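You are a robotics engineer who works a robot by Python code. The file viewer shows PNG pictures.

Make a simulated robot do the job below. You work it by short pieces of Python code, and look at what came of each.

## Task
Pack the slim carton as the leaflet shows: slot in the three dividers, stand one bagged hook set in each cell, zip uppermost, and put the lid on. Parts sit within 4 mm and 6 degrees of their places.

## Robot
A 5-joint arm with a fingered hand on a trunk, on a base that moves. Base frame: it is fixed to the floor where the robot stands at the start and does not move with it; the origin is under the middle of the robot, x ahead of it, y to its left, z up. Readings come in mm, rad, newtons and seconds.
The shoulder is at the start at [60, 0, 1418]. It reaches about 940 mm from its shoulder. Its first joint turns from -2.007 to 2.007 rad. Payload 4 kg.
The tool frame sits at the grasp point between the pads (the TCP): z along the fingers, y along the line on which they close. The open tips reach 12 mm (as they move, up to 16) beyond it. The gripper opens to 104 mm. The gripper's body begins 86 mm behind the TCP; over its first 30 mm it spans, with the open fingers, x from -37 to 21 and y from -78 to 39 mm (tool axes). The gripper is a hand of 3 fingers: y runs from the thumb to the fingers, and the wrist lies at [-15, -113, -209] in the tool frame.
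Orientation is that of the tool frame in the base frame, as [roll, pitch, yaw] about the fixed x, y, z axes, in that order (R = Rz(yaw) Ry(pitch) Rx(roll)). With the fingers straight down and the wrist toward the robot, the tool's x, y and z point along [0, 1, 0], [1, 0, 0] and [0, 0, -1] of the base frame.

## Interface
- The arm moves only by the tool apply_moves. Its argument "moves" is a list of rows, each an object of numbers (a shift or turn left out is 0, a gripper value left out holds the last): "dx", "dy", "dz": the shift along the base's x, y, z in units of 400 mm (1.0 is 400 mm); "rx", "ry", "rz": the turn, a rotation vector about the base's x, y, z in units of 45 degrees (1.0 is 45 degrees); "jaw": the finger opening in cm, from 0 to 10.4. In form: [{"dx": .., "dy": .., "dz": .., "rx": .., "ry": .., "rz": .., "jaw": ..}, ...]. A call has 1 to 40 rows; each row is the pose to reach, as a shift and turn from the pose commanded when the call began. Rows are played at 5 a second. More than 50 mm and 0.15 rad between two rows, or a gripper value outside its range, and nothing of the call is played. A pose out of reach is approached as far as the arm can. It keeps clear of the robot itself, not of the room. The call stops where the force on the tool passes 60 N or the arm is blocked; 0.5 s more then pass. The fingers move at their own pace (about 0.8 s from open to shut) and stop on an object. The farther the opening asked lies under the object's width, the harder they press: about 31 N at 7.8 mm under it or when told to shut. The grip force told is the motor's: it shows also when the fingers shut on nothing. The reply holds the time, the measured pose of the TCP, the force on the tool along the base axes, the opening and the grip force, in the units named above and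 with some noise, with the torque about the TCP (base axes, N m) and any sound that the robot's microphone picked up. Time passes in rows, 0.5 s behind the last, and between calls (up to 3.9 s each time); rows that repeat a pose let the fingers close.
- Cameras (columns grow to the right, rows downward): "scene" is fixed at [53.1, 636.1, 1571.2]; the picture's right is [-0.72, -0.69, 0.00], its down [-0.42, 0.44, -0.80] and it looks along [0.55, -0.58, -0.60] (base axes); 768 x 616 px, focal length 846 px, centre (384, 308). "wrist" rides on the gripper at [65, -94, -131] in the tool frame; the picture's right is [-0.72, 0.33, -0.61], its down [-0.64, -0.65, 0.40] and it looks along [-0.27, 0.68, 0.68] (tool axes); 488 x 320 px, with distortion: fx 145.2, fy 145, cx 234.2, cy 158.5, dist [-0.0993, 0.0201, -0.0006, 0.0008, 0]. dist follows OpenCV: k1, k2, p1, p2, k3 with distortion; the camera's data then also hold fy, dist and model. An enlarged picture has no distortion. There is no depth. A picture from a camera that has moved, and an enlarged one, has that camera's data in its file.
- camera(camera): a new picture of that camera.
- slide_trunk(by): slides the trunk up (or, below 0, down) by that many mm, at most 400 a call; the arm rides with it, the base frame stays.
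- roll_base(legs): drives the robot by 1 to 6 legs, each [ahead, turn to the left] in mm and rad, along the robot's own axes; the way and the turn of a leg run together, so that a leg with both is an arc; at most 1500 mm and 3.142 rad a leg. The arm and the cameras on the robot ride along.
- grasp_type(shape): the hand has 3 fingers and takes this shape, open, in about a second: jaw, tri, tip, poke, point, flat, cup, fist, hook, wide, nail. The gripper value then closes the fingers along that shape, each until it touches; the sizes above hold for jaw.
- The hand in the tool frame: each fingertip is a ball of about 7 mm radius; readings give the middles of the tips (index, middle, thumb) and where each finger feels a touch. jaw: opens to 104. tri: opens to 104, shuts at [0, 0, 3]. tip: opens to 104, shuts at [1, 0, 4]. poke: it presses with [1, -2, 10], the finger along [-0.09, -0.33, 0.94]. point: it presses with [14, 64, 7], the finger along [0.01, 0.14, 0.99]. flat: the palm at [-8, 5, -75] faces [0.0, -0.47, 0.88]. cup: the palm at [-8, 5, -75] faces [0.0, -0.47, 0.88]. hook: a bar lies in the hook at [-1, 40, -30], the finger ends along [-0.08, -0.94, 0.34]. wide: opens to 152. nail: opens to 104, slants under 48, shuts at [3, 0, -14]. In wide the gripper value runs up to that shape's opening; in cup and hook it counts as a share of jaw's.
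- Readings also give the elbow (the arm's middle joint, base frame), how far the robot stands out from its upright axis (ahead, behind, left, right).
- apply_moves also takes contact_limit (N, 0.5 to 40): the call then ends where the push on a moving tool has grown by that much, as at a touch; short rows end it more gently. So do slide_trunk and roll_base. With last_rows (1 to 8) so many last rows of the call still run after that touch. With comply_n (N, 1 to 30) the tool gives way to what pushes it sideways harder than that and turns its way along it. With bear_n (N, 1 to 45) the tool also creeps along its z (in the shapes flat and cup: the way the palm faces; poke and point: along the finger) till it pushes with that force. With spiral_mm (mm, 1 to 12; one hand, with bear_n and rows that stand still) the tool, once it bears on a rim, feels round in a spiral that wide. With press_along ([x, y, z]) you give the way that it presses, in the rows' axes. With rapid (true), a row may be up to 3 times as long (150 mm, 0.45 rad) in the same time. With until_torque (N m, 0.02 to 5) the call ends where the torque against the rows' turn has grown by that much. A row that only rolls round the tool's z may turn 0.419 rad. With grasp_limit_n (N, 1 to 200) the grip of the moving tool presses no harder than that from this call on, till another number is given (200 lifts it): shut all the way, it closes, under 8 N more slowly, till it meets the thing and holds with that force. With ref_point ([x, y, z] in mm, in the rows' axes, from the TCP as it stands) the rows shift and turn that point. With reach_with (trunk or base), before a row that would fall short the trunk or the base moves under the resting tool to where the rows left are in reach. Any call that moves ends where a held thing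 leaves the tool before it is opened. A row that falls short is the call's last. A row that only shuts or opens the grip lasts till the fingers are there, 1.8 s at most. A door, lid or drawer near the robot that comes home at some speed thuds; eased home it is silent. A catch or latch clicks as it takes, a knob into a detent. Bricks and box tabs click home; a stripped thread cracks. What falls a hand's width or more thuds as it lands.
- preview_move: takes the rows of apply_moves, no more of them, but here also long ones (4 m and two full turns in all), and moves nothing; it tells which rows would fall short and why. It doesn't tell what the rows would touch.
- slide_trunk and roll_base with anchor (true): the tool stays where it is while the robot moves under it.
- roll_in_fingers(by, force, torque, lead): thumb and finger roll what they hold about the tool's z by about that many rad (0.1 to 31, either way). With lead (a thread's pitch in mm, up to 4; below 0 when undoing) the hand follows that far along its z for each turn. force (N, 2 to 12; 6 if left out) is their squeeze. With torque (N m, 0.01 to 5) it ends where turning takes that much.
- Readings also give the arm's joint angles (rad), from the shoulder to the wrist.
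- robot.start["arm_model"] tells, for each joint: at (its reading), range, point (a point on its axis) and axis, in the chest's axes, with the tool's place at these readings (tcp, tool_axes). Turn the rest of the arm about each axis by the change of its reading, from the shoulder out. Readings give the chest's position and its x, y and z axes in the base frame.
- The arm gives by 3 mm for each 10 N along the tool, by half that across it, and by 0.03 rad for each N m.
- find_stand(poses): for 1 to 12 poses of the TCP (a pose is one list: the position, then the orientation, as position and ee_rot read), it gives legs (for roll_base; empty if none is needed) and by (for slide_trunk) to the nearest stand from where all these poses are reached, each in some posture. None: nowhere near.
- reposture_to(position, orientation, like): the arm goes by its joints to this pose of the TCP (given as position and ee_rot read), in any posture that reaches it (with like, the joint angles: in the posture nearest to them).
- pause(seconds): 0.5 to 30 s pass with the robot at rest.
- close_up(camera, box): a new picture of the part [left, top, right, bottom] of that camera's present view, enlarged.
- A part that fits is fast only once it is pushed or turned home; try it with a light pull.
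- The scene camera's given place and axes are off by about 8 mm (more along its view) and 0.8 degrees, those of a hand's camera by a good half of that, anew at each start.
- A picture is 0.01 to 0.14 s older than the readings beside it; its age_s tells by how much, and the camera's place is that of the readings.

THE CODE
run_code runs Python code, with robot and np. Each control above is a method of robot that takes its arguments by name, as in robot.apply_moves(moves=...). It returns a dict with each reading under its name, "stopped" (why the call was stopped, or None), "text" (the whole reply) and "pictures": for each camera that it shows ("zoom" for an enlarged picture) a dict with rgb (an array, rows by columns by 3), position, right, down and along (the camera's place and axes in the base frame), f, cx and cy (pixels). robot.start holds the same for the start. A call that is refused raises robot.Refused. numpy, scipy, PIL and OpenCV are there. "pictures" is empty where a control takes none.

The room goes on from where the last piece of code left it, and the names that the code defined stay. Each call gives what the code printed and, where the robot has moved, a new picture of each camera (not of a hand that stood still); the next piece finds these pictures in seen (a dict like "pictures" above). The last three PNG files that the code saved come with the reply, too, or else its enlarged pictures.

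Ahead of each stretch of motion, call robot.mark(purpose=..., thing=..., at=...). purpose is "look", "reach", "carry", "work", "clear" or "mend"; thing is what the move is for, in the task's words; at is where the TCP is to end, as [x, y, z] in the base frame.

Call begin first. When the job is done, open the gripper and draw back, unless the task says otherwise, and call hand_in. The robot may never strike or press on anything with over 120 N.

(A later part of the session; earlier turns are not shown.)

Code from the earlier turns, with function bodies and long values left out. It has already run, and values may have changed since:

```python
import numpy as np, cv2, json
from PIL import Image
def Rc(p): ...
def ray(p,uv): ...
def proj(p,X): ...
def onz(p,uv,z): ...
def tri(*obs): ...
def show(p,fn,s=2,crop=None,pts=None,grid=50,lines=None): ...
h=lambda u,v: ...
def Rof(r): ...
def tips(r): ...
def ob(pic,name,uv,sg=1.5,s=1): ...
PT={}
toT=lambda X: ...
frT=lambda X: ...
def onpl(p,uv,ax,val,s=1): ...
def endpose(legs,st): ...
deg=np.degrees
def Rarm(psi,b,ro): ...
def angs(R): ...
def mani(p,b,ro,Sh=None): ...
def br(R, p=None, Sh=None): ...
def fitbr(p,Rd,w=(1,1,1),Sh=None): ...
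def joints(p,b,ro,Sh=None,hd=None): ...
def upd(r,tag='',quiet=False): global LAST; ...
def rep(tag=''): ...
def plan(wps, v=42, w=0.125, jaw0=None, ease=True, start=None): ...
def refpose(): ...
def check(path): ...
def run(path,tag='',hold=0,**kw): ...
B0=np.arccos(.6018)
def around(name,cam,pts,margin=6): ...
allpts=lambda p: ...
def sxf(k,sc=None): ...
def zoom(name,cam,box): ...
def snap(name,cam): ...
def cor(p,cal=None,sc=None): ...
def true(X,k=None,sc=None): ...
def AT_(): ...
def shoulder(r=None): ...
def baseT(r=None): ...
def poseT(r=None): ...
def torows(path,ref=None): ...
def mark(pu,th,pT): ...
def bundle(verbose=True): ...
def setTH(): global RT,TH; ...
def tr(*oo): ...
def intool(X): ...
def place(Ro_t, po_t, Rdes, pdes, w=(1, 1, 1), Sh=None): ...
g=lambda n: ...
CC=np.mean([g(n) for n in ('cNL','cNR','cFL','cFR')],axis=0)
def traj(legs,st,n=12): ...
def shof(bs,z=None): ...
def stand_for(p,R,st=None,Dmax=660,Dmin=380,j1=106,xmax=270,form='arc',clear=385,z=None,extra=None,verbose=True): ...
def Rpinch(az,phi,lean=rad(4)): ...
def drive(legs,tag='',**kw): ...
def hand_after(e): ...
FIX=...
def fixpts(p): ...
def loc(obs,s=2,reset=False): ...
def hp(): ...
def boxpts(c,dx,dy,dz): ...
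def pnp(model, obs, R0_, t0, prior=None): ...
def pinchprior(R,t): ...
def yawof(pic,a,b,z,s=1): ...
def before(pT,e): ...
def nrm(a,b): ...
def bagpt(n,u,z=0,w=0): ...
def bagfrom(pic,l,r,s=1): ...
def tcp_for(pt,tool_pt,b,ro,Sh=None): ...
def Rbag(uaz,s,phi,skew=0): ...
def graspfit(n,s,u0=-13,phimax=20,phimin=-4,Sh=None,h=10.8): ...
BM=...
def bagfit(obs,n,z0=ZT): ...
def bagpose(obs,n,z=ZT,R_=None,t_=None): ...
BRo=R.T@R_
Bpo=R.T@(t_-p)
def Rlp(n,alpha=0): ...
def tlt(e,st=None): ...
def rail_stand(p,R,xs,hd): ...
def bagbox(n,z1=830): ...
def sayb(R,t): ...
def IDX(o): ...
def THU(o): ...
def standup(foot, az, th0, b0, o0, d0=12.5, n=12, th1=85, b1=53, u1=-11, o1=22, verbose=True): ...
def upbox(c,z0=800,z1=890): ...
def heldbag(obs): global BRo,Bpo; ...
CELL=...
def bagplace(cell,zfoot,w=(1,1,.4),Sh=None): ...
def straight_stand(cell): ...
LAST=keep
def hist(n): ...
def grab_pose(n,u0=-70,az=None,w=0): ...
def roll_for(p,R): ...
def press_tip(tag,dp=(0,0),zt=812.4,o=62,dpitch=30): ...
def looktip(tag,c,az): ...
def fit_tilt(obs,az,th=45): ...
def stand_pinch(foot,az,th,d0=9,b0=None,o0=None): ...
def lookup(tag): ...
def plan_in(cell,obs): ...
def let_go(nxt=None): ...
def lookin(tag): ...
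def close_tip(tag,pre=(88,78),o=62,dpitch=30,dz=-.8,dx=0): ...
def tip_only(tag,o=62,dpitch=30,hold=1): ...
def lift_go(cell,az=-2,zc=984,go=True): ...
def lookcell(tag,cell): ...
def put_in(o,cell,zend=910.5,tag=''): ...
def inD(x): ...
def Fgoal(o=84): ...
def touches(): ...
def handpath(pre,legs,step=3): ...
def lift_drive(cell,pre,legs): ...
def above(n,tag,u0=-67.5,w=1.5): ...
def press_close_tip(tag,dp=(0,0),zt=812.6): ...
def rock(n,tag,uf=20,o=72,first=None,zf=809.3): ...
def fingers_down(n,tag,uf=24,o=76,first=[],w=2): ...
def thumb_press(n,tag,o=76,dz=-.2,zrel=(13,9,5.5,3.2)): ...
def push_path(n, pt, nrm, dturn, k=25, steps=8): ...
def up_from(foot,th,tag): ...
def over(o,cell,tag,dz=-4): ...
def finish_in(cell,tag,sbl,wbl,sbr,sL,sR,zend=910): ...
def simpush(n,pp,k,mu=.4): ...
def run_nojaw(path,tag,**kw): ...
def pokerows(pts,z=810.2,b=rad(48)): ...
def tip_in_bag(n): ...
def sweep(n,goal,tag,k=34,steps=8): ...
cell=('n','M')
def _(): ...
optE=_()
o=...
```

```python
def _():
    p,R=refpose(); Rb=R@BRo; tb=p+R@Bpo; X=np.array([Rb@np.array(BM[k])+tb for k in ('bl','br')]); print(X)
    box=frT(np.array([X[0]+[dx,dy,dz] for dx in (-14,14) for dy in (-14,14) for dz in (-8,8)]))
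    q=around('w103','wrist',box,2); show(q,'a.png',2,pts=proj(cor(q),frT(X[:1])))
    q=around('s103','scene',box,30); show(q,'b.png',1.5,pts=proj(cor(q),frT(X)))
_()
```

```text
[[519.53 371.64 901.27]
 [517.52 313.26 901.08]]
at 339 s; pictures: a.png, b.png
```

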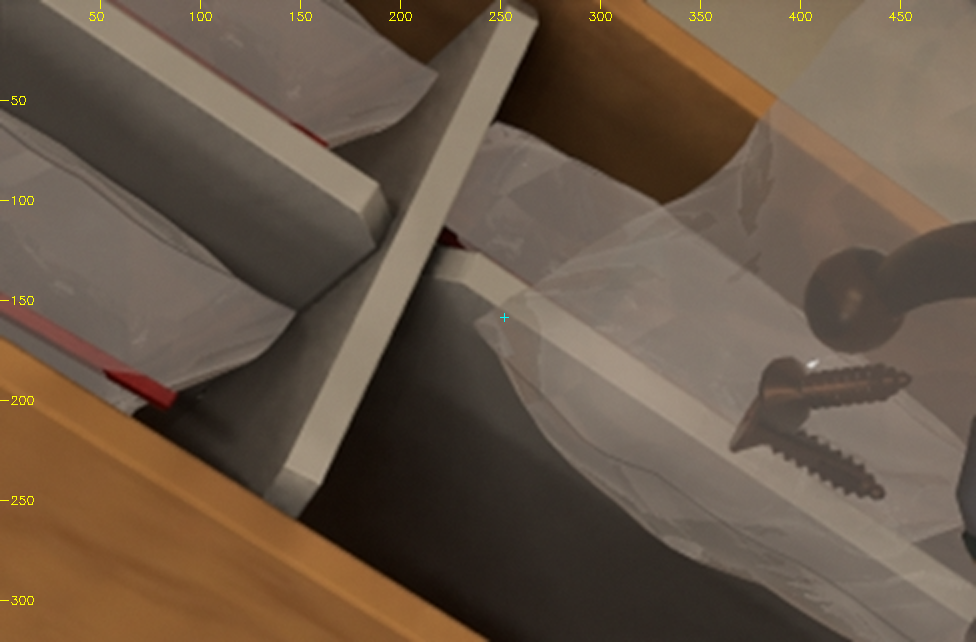

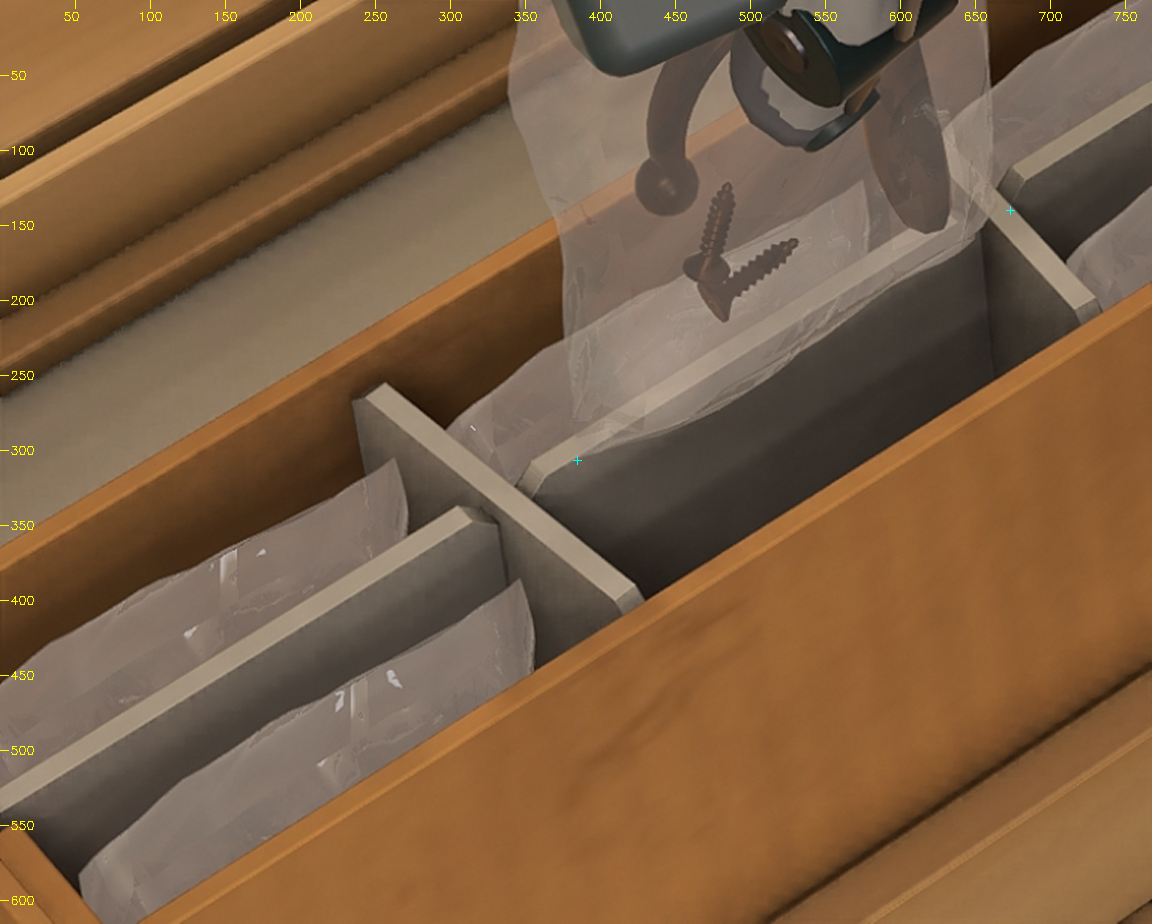

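```python
def _():
    bl=onpl('w103',(474,322),2,901.8,2); L=onpl('w103',(358,405),2,895,2); print(bl,L)
    bs=onpl('s103',(574,456),2,901.8,1.5); rs=onpl('s103',(992,216),2,901.5,1.5); Ls=onpl('s103',(560,522),2,895,1.5); Rs=onpl('s103',(1020,255),2,895,1.5); print(bs,rs,Ls,Rs)
    gl=((L[1]-bl[1])+(Ls[1]-bs[1]))/2; gr=rs[1]-Rs[1]; dy=(gl-gr)/2; print(gl,gr,dy)
    if abs(dy)<3:
        p0,Rr=refpose(); b0,ro0,_=br(Rr,p0); pf=np.r_[p0[:2]+[.3,dy],911.5]
        mark('carry','bagged hook set',pf)
        run(plan([(np.r_[pf[:2],p0[2]-2],b0,ro0,0),(np.r_[pf[:2],p0[2]-16],b0,ro0,0),(pf,b0,ro0,0)],v=6,ease=False),'in',contact_limit=4)
    q=around('s104','scene',upbox(CELL[cell],880,935),14); show(q,'b.png',1,pts=fixpts(q))
_()
```

```text
[517.48 373.44 901.8 ] [510.37 376.42 895.  ]
[519.66 371.76 901.8 ] [517.68 315.54 901.5 ] [518.08 375.52 895.  ] [515.75 313.5  895.  ]
3.3682937032842517 2.03378575814196 0.6672539725711459
[in] t=341.9 stop=None pT=[514.09 351.98 911.3 ] b=48.6 ro=1.5 off=0.00 F=[ 0.85 -0.53 -0.4 ] M=[-0.01 -0.01 -0.01] open=15.4 grip=10.0 base=[ 36.4  285.89],89.8 sh=[  36.62  345.89 1298.8 ]
     touch: [[6.1, 8.9, 3.5], [-10.6, 9.6, 3.3], [0.8, -9.1, 2.1]] | joints allow a turn about the tool's z of: [0.0, 0.0]
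at 342 s; pictures: scene, wrist, b.png
```

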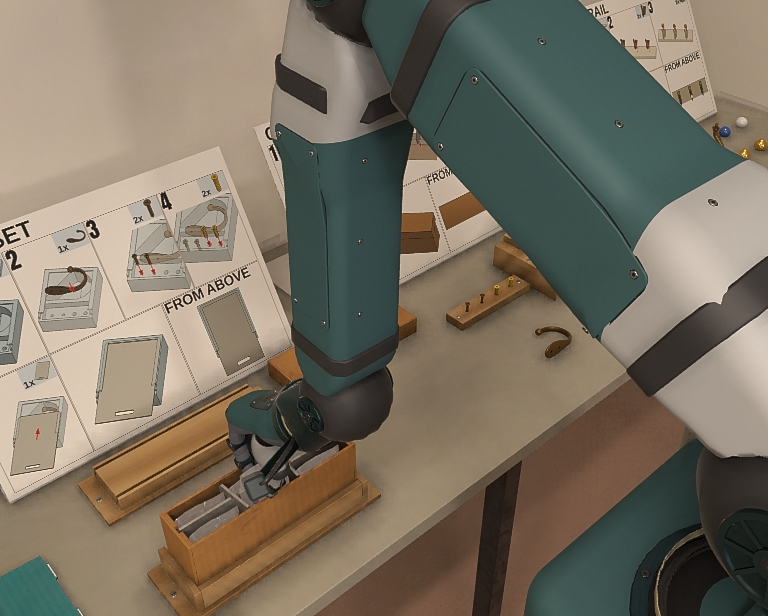

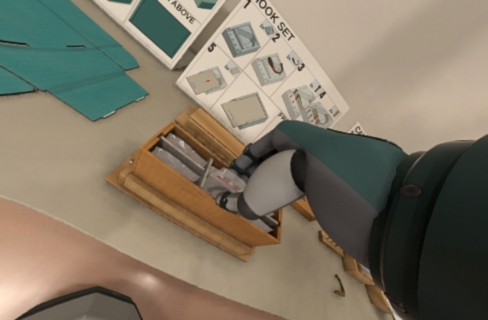

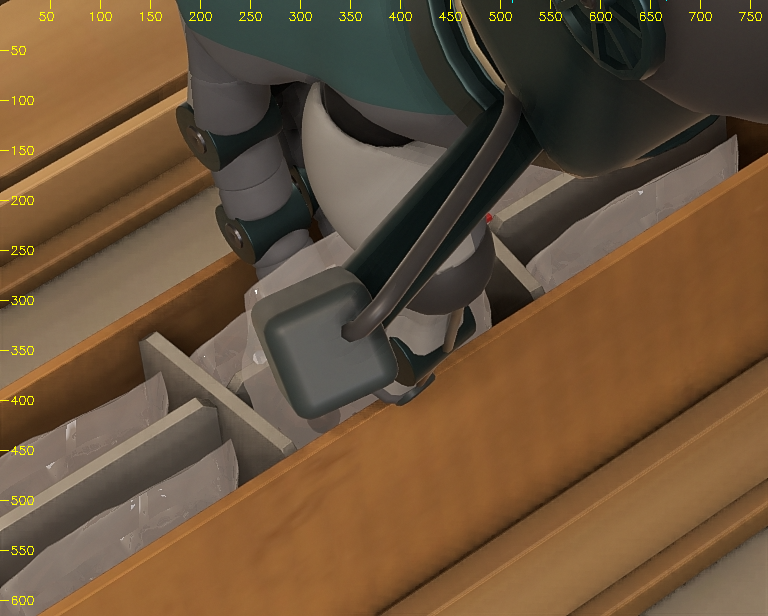

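```python
import inspect
rep()
```

```text
[] t=341.9 stop=None pT=[514.09 351.98 911.3 ] b=48.6 ro=1.5 off=0.00 F=[ 0.85 -0.53 -0.4 ] M=[-0.01 -0.01 -0.01] open=15.4 grip=10.0 base=[ 36.4  285.89],89.8 sh=[  36.62  345.89 1298.8 ]
     touch: [[6.1, 8.9, 3.5], [-10.6, 9.6, 3.3], [0.8, -9.1, 2.1]] | joints allow a turn about the tool's z of: [0.0, 0.0]
at 342 s; pictures: none, as the robot has not moved
```

```python
lookin('E9')
```

```text
at 342 s; pictures: a.png, b.png
```

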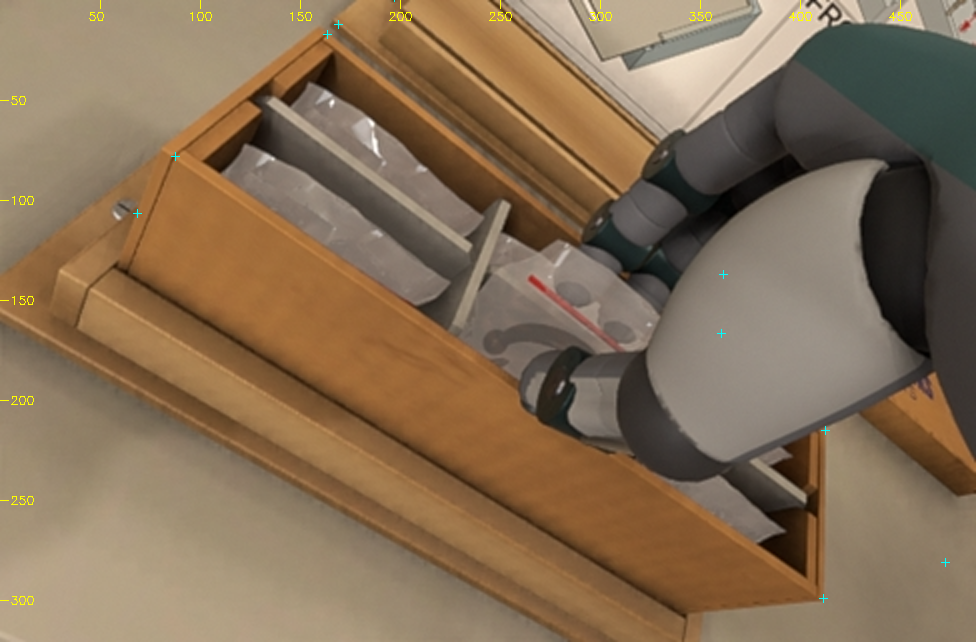

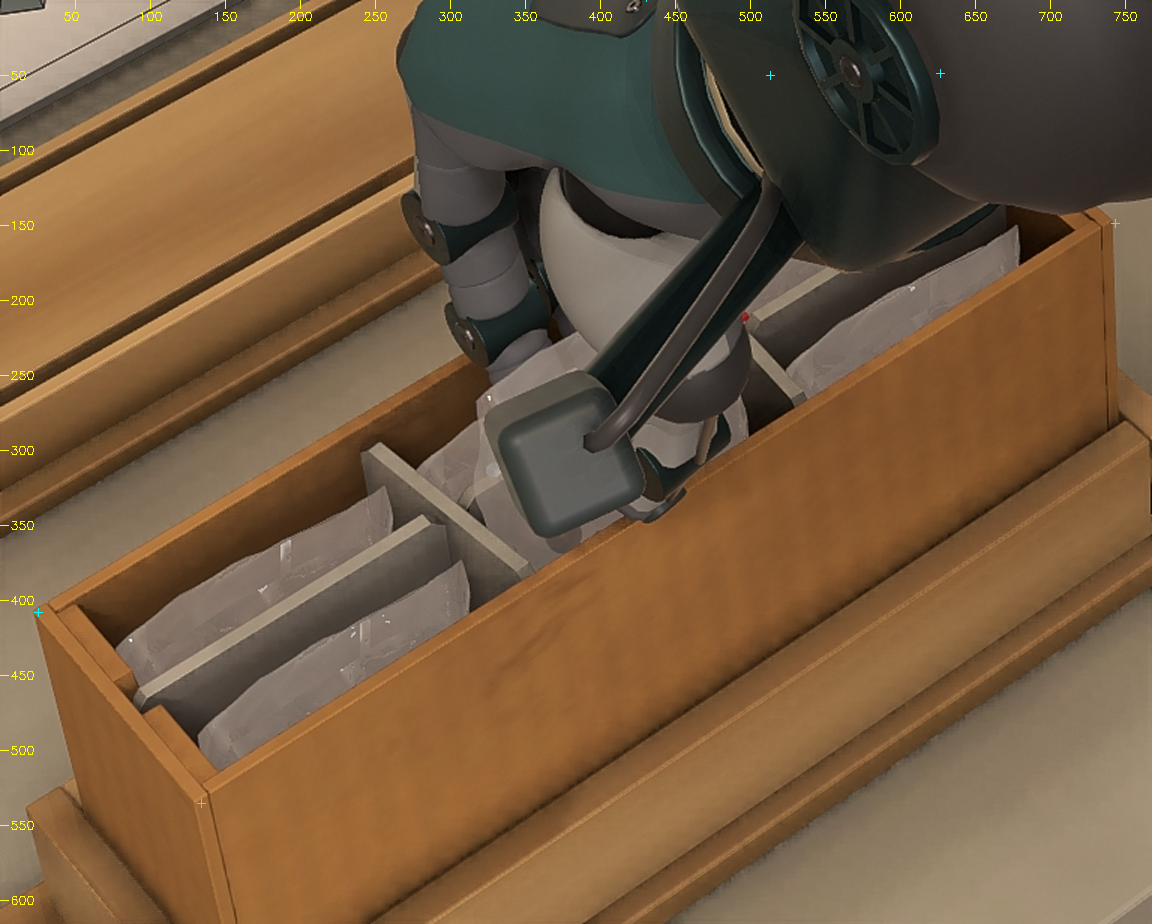

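```python
def _():
    ph=tcp_for([511,352,926],THU(55),B0,0)
    print(ph)
    let_go([(ph,B0,0,55)])
    lookin('E10')
_()
```

```text
[546.49 351.33 929.  ]
[let go] t=344.1 stop=None pT=[546.05 351.29 928.1 ] b=53.0 ro=0.1 off=0.04 F=[ 0.75 -0.54 -0.4 ] M=[-0.06 -0.01  0.02] open=52.7 grip=0.1 base=[ 36.2  285.88],89.8 sh=[  36.42  345.87 1298.81]
     joints allow a turn about the tool's z of: [0.0, 0.0]
at 344 s; pictures: scene, wrist, a.png, b.png
```

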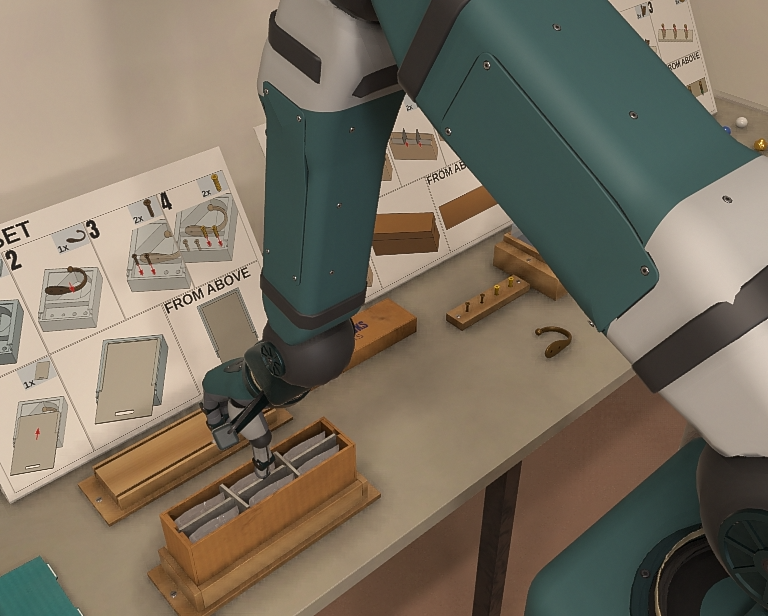

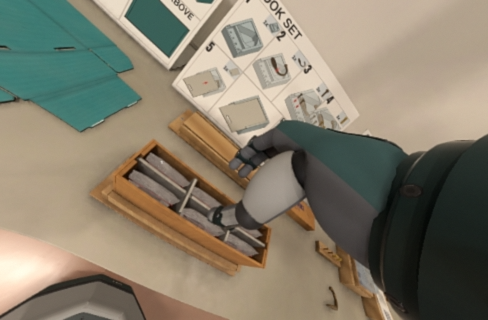

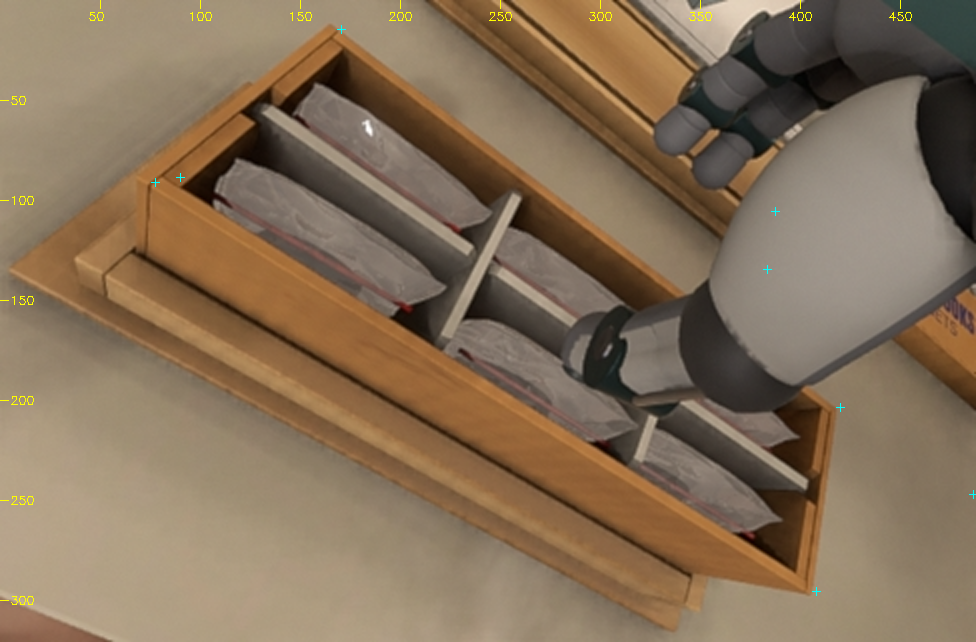

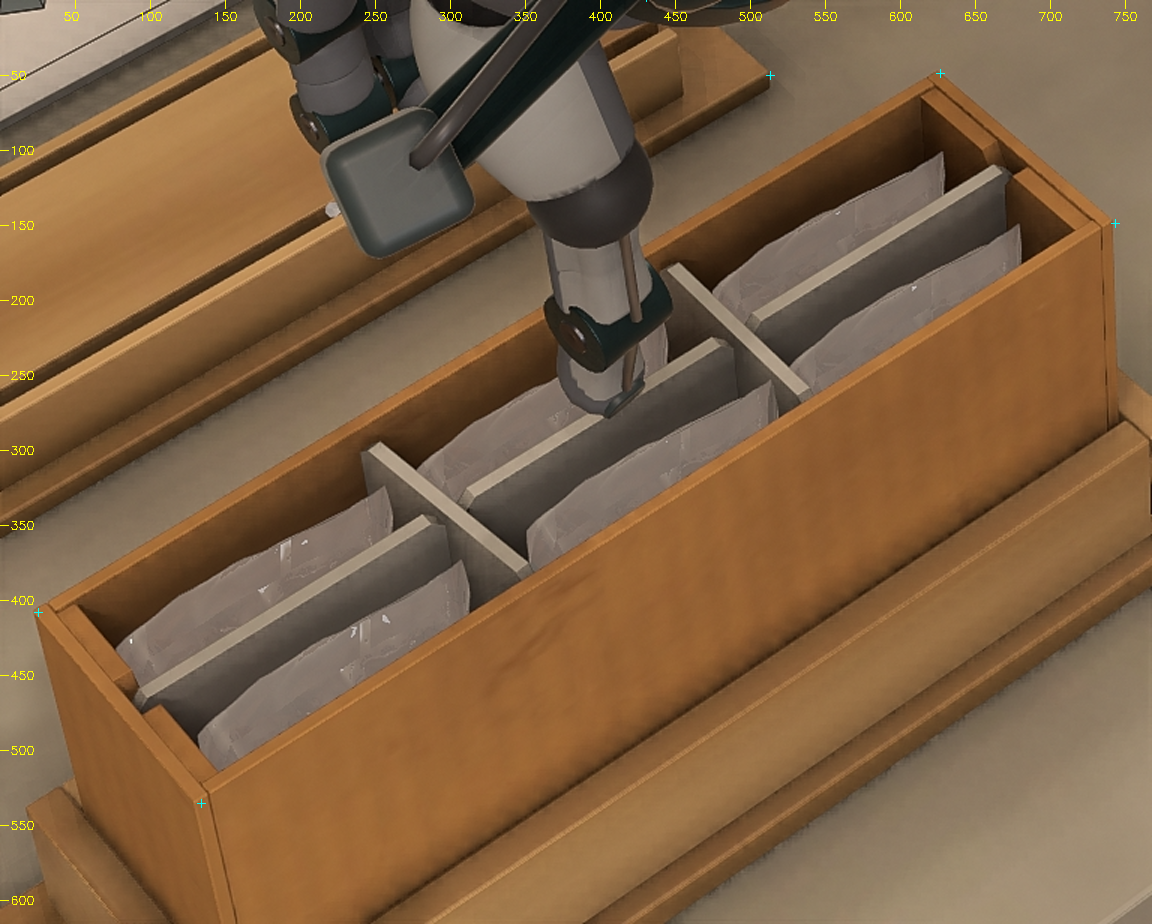

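```python
def _():
    pts=frT(np.array([[x,y,z] for x in (497,555) for y in (365,390) for z in (885,898)]))
    q=around('sdl','scene',pts,6); show(q,'a.png',1.5)
    pts=frT(np.array([[x,y,z] for x in (497,555) for y in (300,325) for z in (885,898)]))
    q=around('sdr','scene',pts,6); show(q,'b.png',1.5)
    pts=frT(np.array([[x,y,z] for x in (497,555) for y in (360,395) for z in (885,898)]))
    q=around('wdl','wrist',pts,4); show(q,'c.png',2)
_()
```

```text
at 344 s; pictures: a.png, b.png, c.png
```

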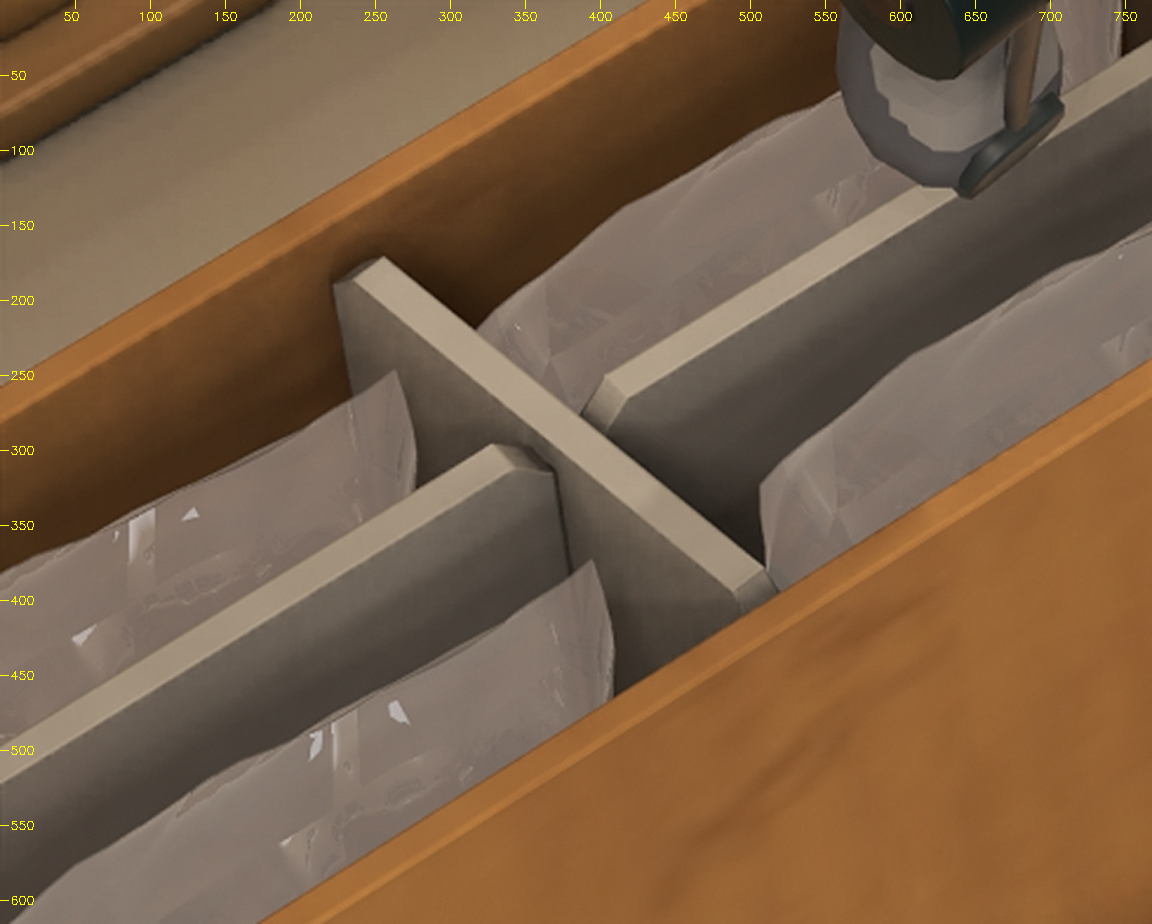

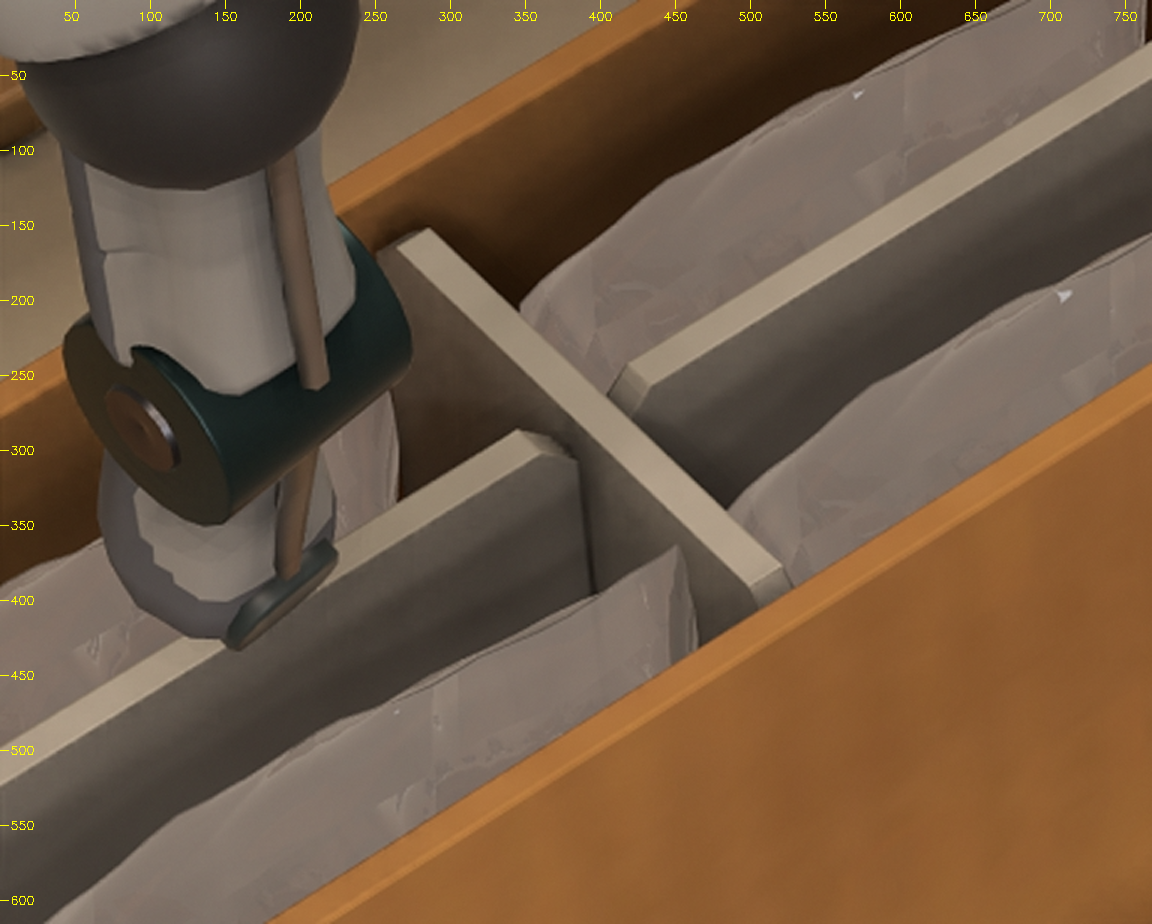

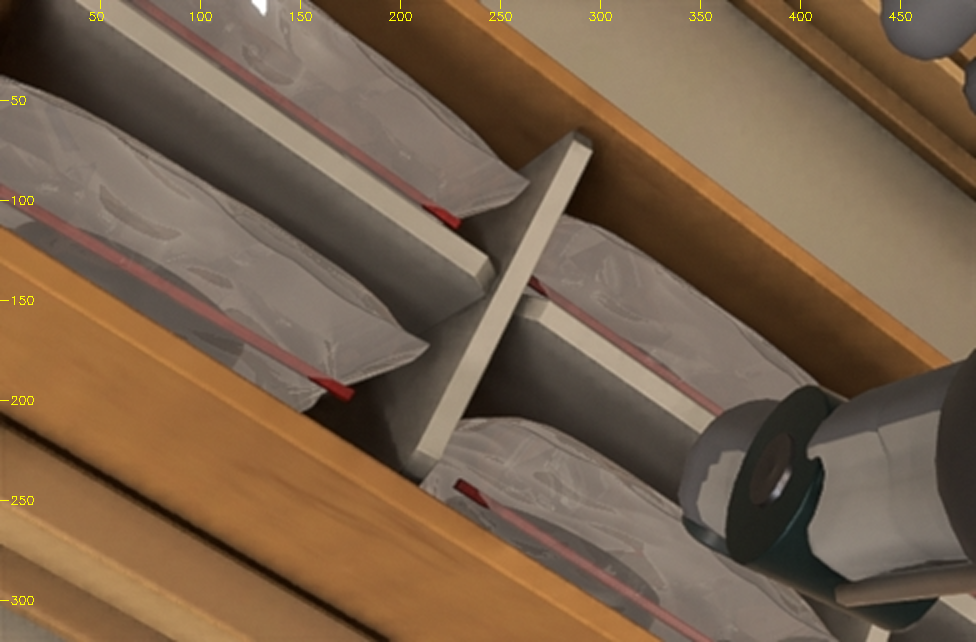

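```python
def ang(a,b): return round(deg(np.arctan2(a[1]-b[1],a[0]-b[0])),1)
def _():
    for nm,pic,s,ed in (('L inner','sdl',1.5,((385,256),(763,566))),('L outer','sdl',1.5,((352,277),(733,589))),('R outer','sdr',1.5,((429,228),(781,566))),('R inner','sdr',1.5,((396,247),(749,586))),('wL inner','wdl',2,((592,149),(439,460))),('wL outer','wdl',2,((574,139),(417,449)))):
        a,b=[onpl(pic,e,2,895,s) for e in ed]; print(nm,a,b,ang(a,b))
    for uv in ((492,445),(516,467),(606,374),(626,396)): print('long at L',onpl('sdl',uv,2,895,1.5))
    for uv in ((519,431),(540,453),(629,363),(650,385)): print('long at R',onpl('sdr',uv,2,895,1.5))
    # bag top corners on a plane 887
    for n,uv in dict(C=(386,485),F=(462,561),E=(770,382),A=(942,152),B=(1018,226)).items(): print(n,[onpl('sE10',uv,2,z,1.5) for z in (885,890)])
    print(BM)
    for n in ('cNL','cNR','cFL','cFR'): print(n,g(n))
_()
```

```text
L inner [548.29 378.84 895.  ] [505.3  374.37 895.  ] 5.9
L outer [548.19 381.79 895.  ] [504.98 377.19 895.  ] 6.1
R outer [548.09 309.03 895.  ] [504.69 309.4  895.  ] -0.5
R inner [548.16 311.95 895.  ] [504.71 312.25 895.  ] -0.4
wL inner [546.7  380.99 895.  ] [503.07 376.37 895.  ] 6.1
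wL outer [546.29 383.82 895.  ] [502.81 379.23 895.  ] 6.0
long at L [527.81 382.85 895.  ]
long at L [524.91 382.68 895.  ]
long at L [527.88 372.86 895.  ]
long at L [525.16 372.92 895.  ]
long at R [527.56 315.83 895.  ]
long at R [524.84 315.95 895.  ]
long at R [527.59 305.94 895.  ]
long at R [524.85 306.08 895.  ]
C [array([546.43, 380.12, 885.  ]), array([542.42, 382.04, 890.  ])]
F [array([521.23, 379.53, 885.  ]), array([517.4 , 381.46, 890.  ])]
E [array([518.45, 309.33, 885.  ]), array([514.63, 311.76, 890.  ])]
A [array([545.29, 245.06, 885.  ]), array([541.28, 247.95, 890.  ])]
B [array([518.59, 246.48, 885.  ]), array([514.77, 249.36, 890.  ])]
{'zl': (0, 27, 12.2), 'zr': (0, -27, 12.2), 'ball': (np.float64(-34.84375186328148), np.float64(15.59512181324511), np.float64(8.5)), 'bl': (np.float64(-71.75766051317792), np.float64(29.81159907796753), np.float64(3.3999999999999773)), 'br': (np.float64(-72.22749926885552), np.float64(-28.596552474381724), np.float64(3.3999999999999773)), 'tl': (10.6, 26.6, 3.4), 'tr': (np.float64(9.37739128924203), np.float64(-29.612539128502053), np.float64(3.3999999999999773)), 'h1': (np.float64(-54.216382858432816), np.float64(10.20640880291277), np.float64(5.5)), 't1': (np.float64(-43.98280367557783), np.float64(6.734940235465854), np.float64(5.5)), 'h2': (np.float64(-60.57659527419042), np.float64(9.980941867370497), np.float64(5.5)), 't2': (np.float64(-58.370161311892296), np.float64(-0.847075298040459), np.float64(5.5))}
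cNL [497.57 448.87 896.86]
cNR [497.62 238.06 896.57]
cFL [554.14 448.96 896.73]
cFR [554.13 238.06 896.86]
at 344 s; pictures: none, as the robot has not moved
```

```python
def _():
    ims=[]
    for cam in ('scene','wrist'):
        row=[]
        for n in ('cNL','cFL','cNR','cFR'):
            c=g(n); pts=frT(np.array([c+[x,y,z] for x in (-7,7) for y in (-7,7) for z in (-5,5)]))
            q=around('k'+cam[0]+n,cam,pts,2)
            uv=proj(cor(q),frT(c))[0]
            im=q['rgb'].copy(); cv2.drawMarker(im,(int(round(uv[0]-.5)),int(round(uv[1]-.5))),(0,255,255),cv2.MARKER_CROSS,15,1)
            row.append(im); print(cam,n,uv,im.shape)
        ims.append(np.vstack([np.hstack(row[:2]),np.hstack(row[2:])]))
    Image.fromarray(ims[0]).save('a.png'); Image.fromarray(ims[1]).save('b.png')
_()
```

```text
scene cNL [384.51 306.66] (616, 768, 3)
scene cFL [383.85 306.9 ] (616, 768, 3)
scene cNR [384.4  307.67] (616, 768, 3)
scene cFR [384.83 307.41] (616, 768, 3)
wrist cNL [253.21 158.21] (321, 488, 3)
wrist cFL [248.21 162.71] (321, 488, 3)
wrist cNR [243.81 156.04] (321, 488, 3)
wrist cFR [244.12 160.35] (321, 488, 3)
at 344 s; pictures: a.png, b.png
```

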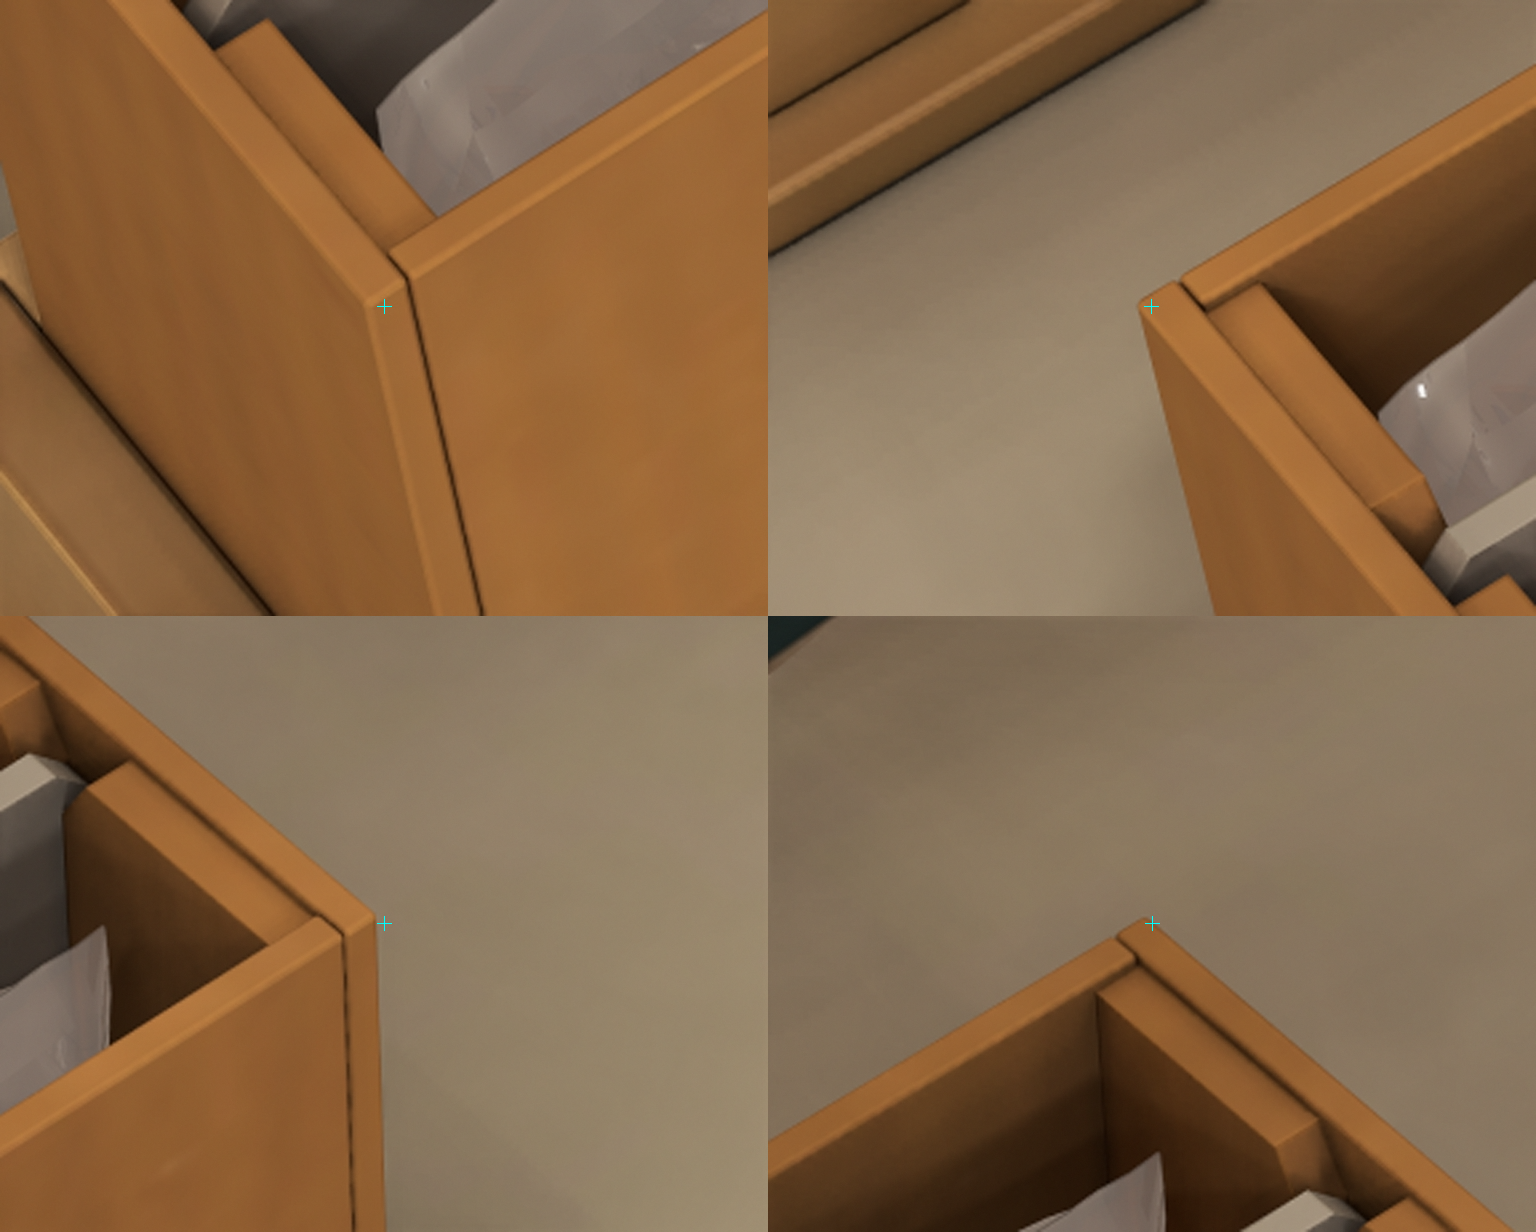

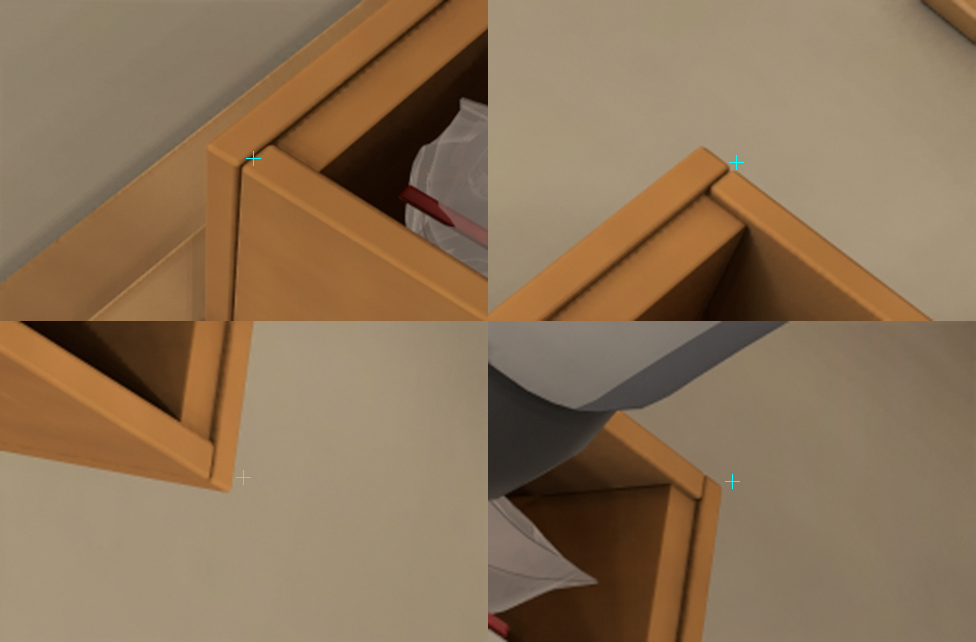

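```python
def _():
    so=dict(cNL=(366,303),cFL=(1136-768,303),cNR=(377,914-616),cFR=(1145-768,916-616))
    wo=dict(cNL=(207,145),cFL=(703-488,145),cNR=(231,493-321),cFR=(722-488,487-321))
    for n in so: print(n,g(n),onpl('ks'+n,so[n],2,896.8),onpl('kw'+n,wo[n],2,896.8))
    print(FIX)
    for n in ('scrCL','scrRL','scrRR','rNL','rFL','rNR'):
        c=g(n); pts=frT(np.array([c+[x,y,z] for x in (-7,7) for y in (-7,7) for z in (-5,5)]))
        print(n,c)
    row=[]
    for n in ('scrCL','scrRL','rNL','rFL'):
        c=g(n); pts=frT(np.array([c+[x,y,z] for x in (-7,7) for y in (-7,7) for z in (-5,5)]))
        q=around('ks'+n,'scene',pts,2); uv=proj(cor(q),frT(c))[0]
        im=q['rgb'].copy(); cv2.drawMarker(im,(int(round(uv[0]-.5)),int(round(uv[1]-.5))),(0,255,255),cv2.MARKER_CROSS,15,1); row.append(im)
    Image.fromarray(np.vstack([np.hstack(row[:2]),np.hstack(row[2:])])).resize((1152,924)).save('a.png')
_()
```

```text
cNL [497.57 448.87 896.86] [498.55 449.54 896.8 ] [496.62 451.82 896.8 ]
cFL [554.14 448.96 896.73] [554.96 449.57 896.8 ] [553.51 451.63 896.8 ]
cNR [497.62 238.06 896.57] [498.43 238.   896.8 ] [495.83 239.64 896.8 ]
cFR [554.13 238.06 896.86] [555.08 237.98 896.8 ] [552.81 239.37 896.8 ]
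['cNL', 'cNR', 'cFL', 'cFR', 'scrCL', 'scrRL', 'scrRR', 'rNL', 'rFL', 'rNR', 'zDl', 'zDr']
scrCL [526.41 464.93 807.69]
scrRL [695.13 464.96 807.53]
scrRR [695.07 221.24 807.48]
rNL [656.09 472.21 805.11]
rFL [735.39 472.19 805.05]
rNR [656.13 213.42 805.05]
at 344 s; pictures: a.png
```

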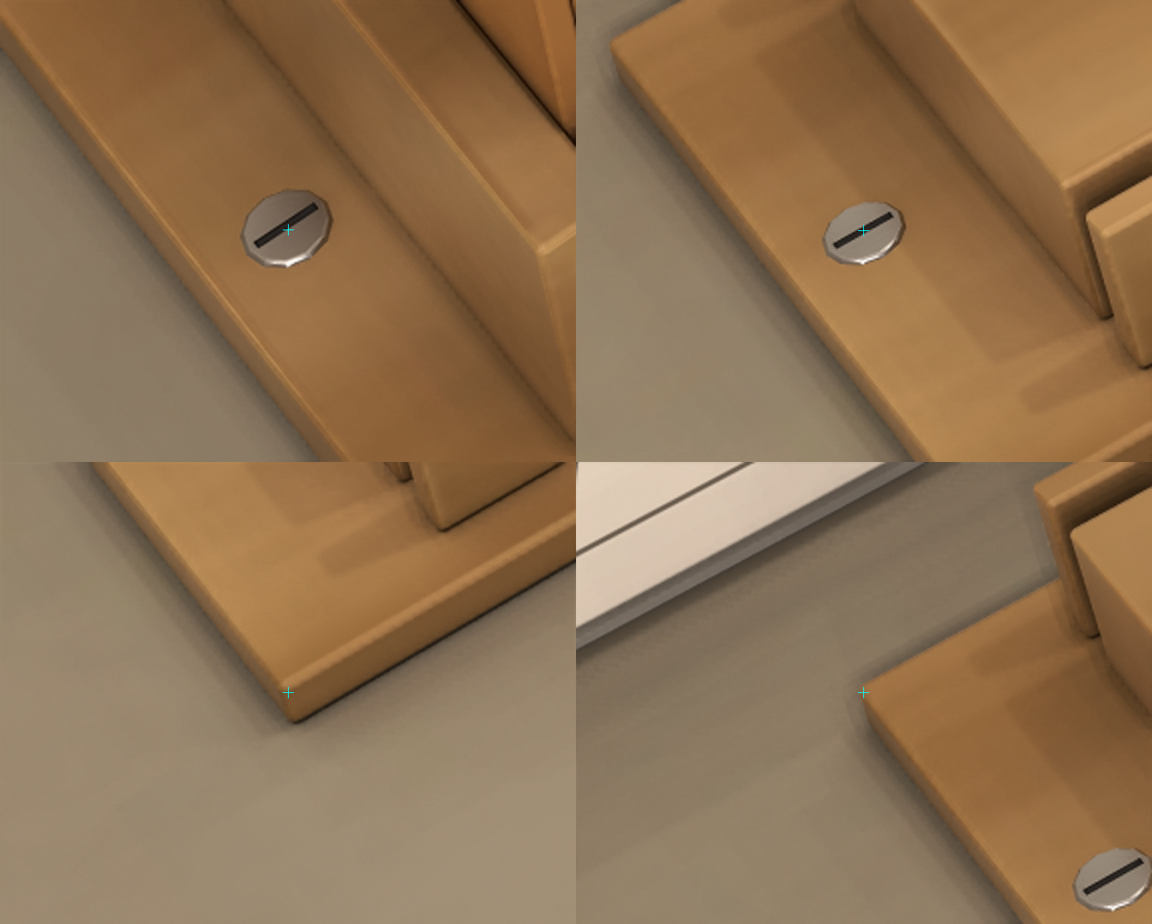

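```python
def _():
    global CC
    for n,v in dict(cNL=(498.5,449.5),cFL=(555.0,449.5),cNR=(498.5,238.0),cFR=(555.0,238.0)).items(): PT[n]=frT(np.r_[v,896.8])
    CC=np.array([526.75,343.75]); FIX[:]=[f for f in FIX if not f.startswith('zD')]
    wo=dict(cNL=(207,145),cFL=(703-488,145),cNR=(231,493-321),cFR=(722-488,487-321))
    loc({'kw'+n:{n:wo[n]} for n in wo},s=1,reset=True)
    rep()
    print(toT(true(tips(LAST))))
_()
```

```text
loc cost 0.7 tcp moved by [ 2.37 -2.13  0.  ] dyaw -0.04 +- 0.15 [('cFL', [-0.1, 0.1]), ('cFR', [-0.1, 0.2]), ('cNL', [0.1, -0.1]), ('cNR', [-0.0, -0.2])]
[] t=344.1 stop=None pT=[548.42 349.16 928.1 ] b=53.0 ro=0.1 off=0.04 F=[ 0.75 -0.54 -0.4 ] M=[-0.06 -0.01  0.02] open=52.7 grip=0.1 base=[ 38.82 281.81],90.0 sh=[  38.81  341.81 1298.81]
     joints allow a turn about the tool's z of: [0.0, 0.0]
[[582.12 354.39 924.03]
 [582.03 337.59 924.09]
 [512.93 349.98 924.89]]
at 344 s; pictures: none, as the robot has not moved
```

```python
def divshot(tag):
    pts=frT(np.array([[x,y,z] for x in (497,555) for y in (365,390) for z in (885,898)]))
    q=around('sdl'+tag,'scene',pts,6)
    L=[[proj(cor(q),frT(np.array(p)))[0]-.5 for p in ((548.2,y,895),(505.1,y,895))] for y in (376.5,379.4)]
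    show(q,'a.png',1.5,lines=L)
    pts=frT(np.array([[x,y,z] for x in (497,555) for y in (360,395) for z in (885,898)]))
    q=around('wdl'+tag,'wrist',pts,4); show(q,'b.png',2)
    print('thumb',toT(true(tips(LAST)))[2],touches())
def _():
    T=lambda p:tcp_for(p,THU(52.7),B0,0)
    mark('mend','left cross divider',T([512,368,897.5]))
    run(plan([(T([512,358,902]),B0,0,55),(T([512,363,897.5]),B0,0,55),(T([512,368,897.5]),B0,0,55)],v=10),'nudge',contact_limit=3)
    divshot('1')
_()
```

```text
[nudge] t=346.2 stop=None pT=[546.48 368.27 900.4 ] b=53.0 ro=-0.3 off=-0.05 F=[-0.09 -0.11  0.  ] M=[ 0.    0.   -0.01] open=52.4 grip=0.1 base=[ 38.81 281.91],90.0 sh=[  38.8   341.91 1298.8 ]
     joints allow a turn about the tool's z of: [0.0, 0.0]
thumb [510.99 367.5  897.18] [None, None, None]
at 346 s; pictures: scene, wrist, a.png, b.png
```

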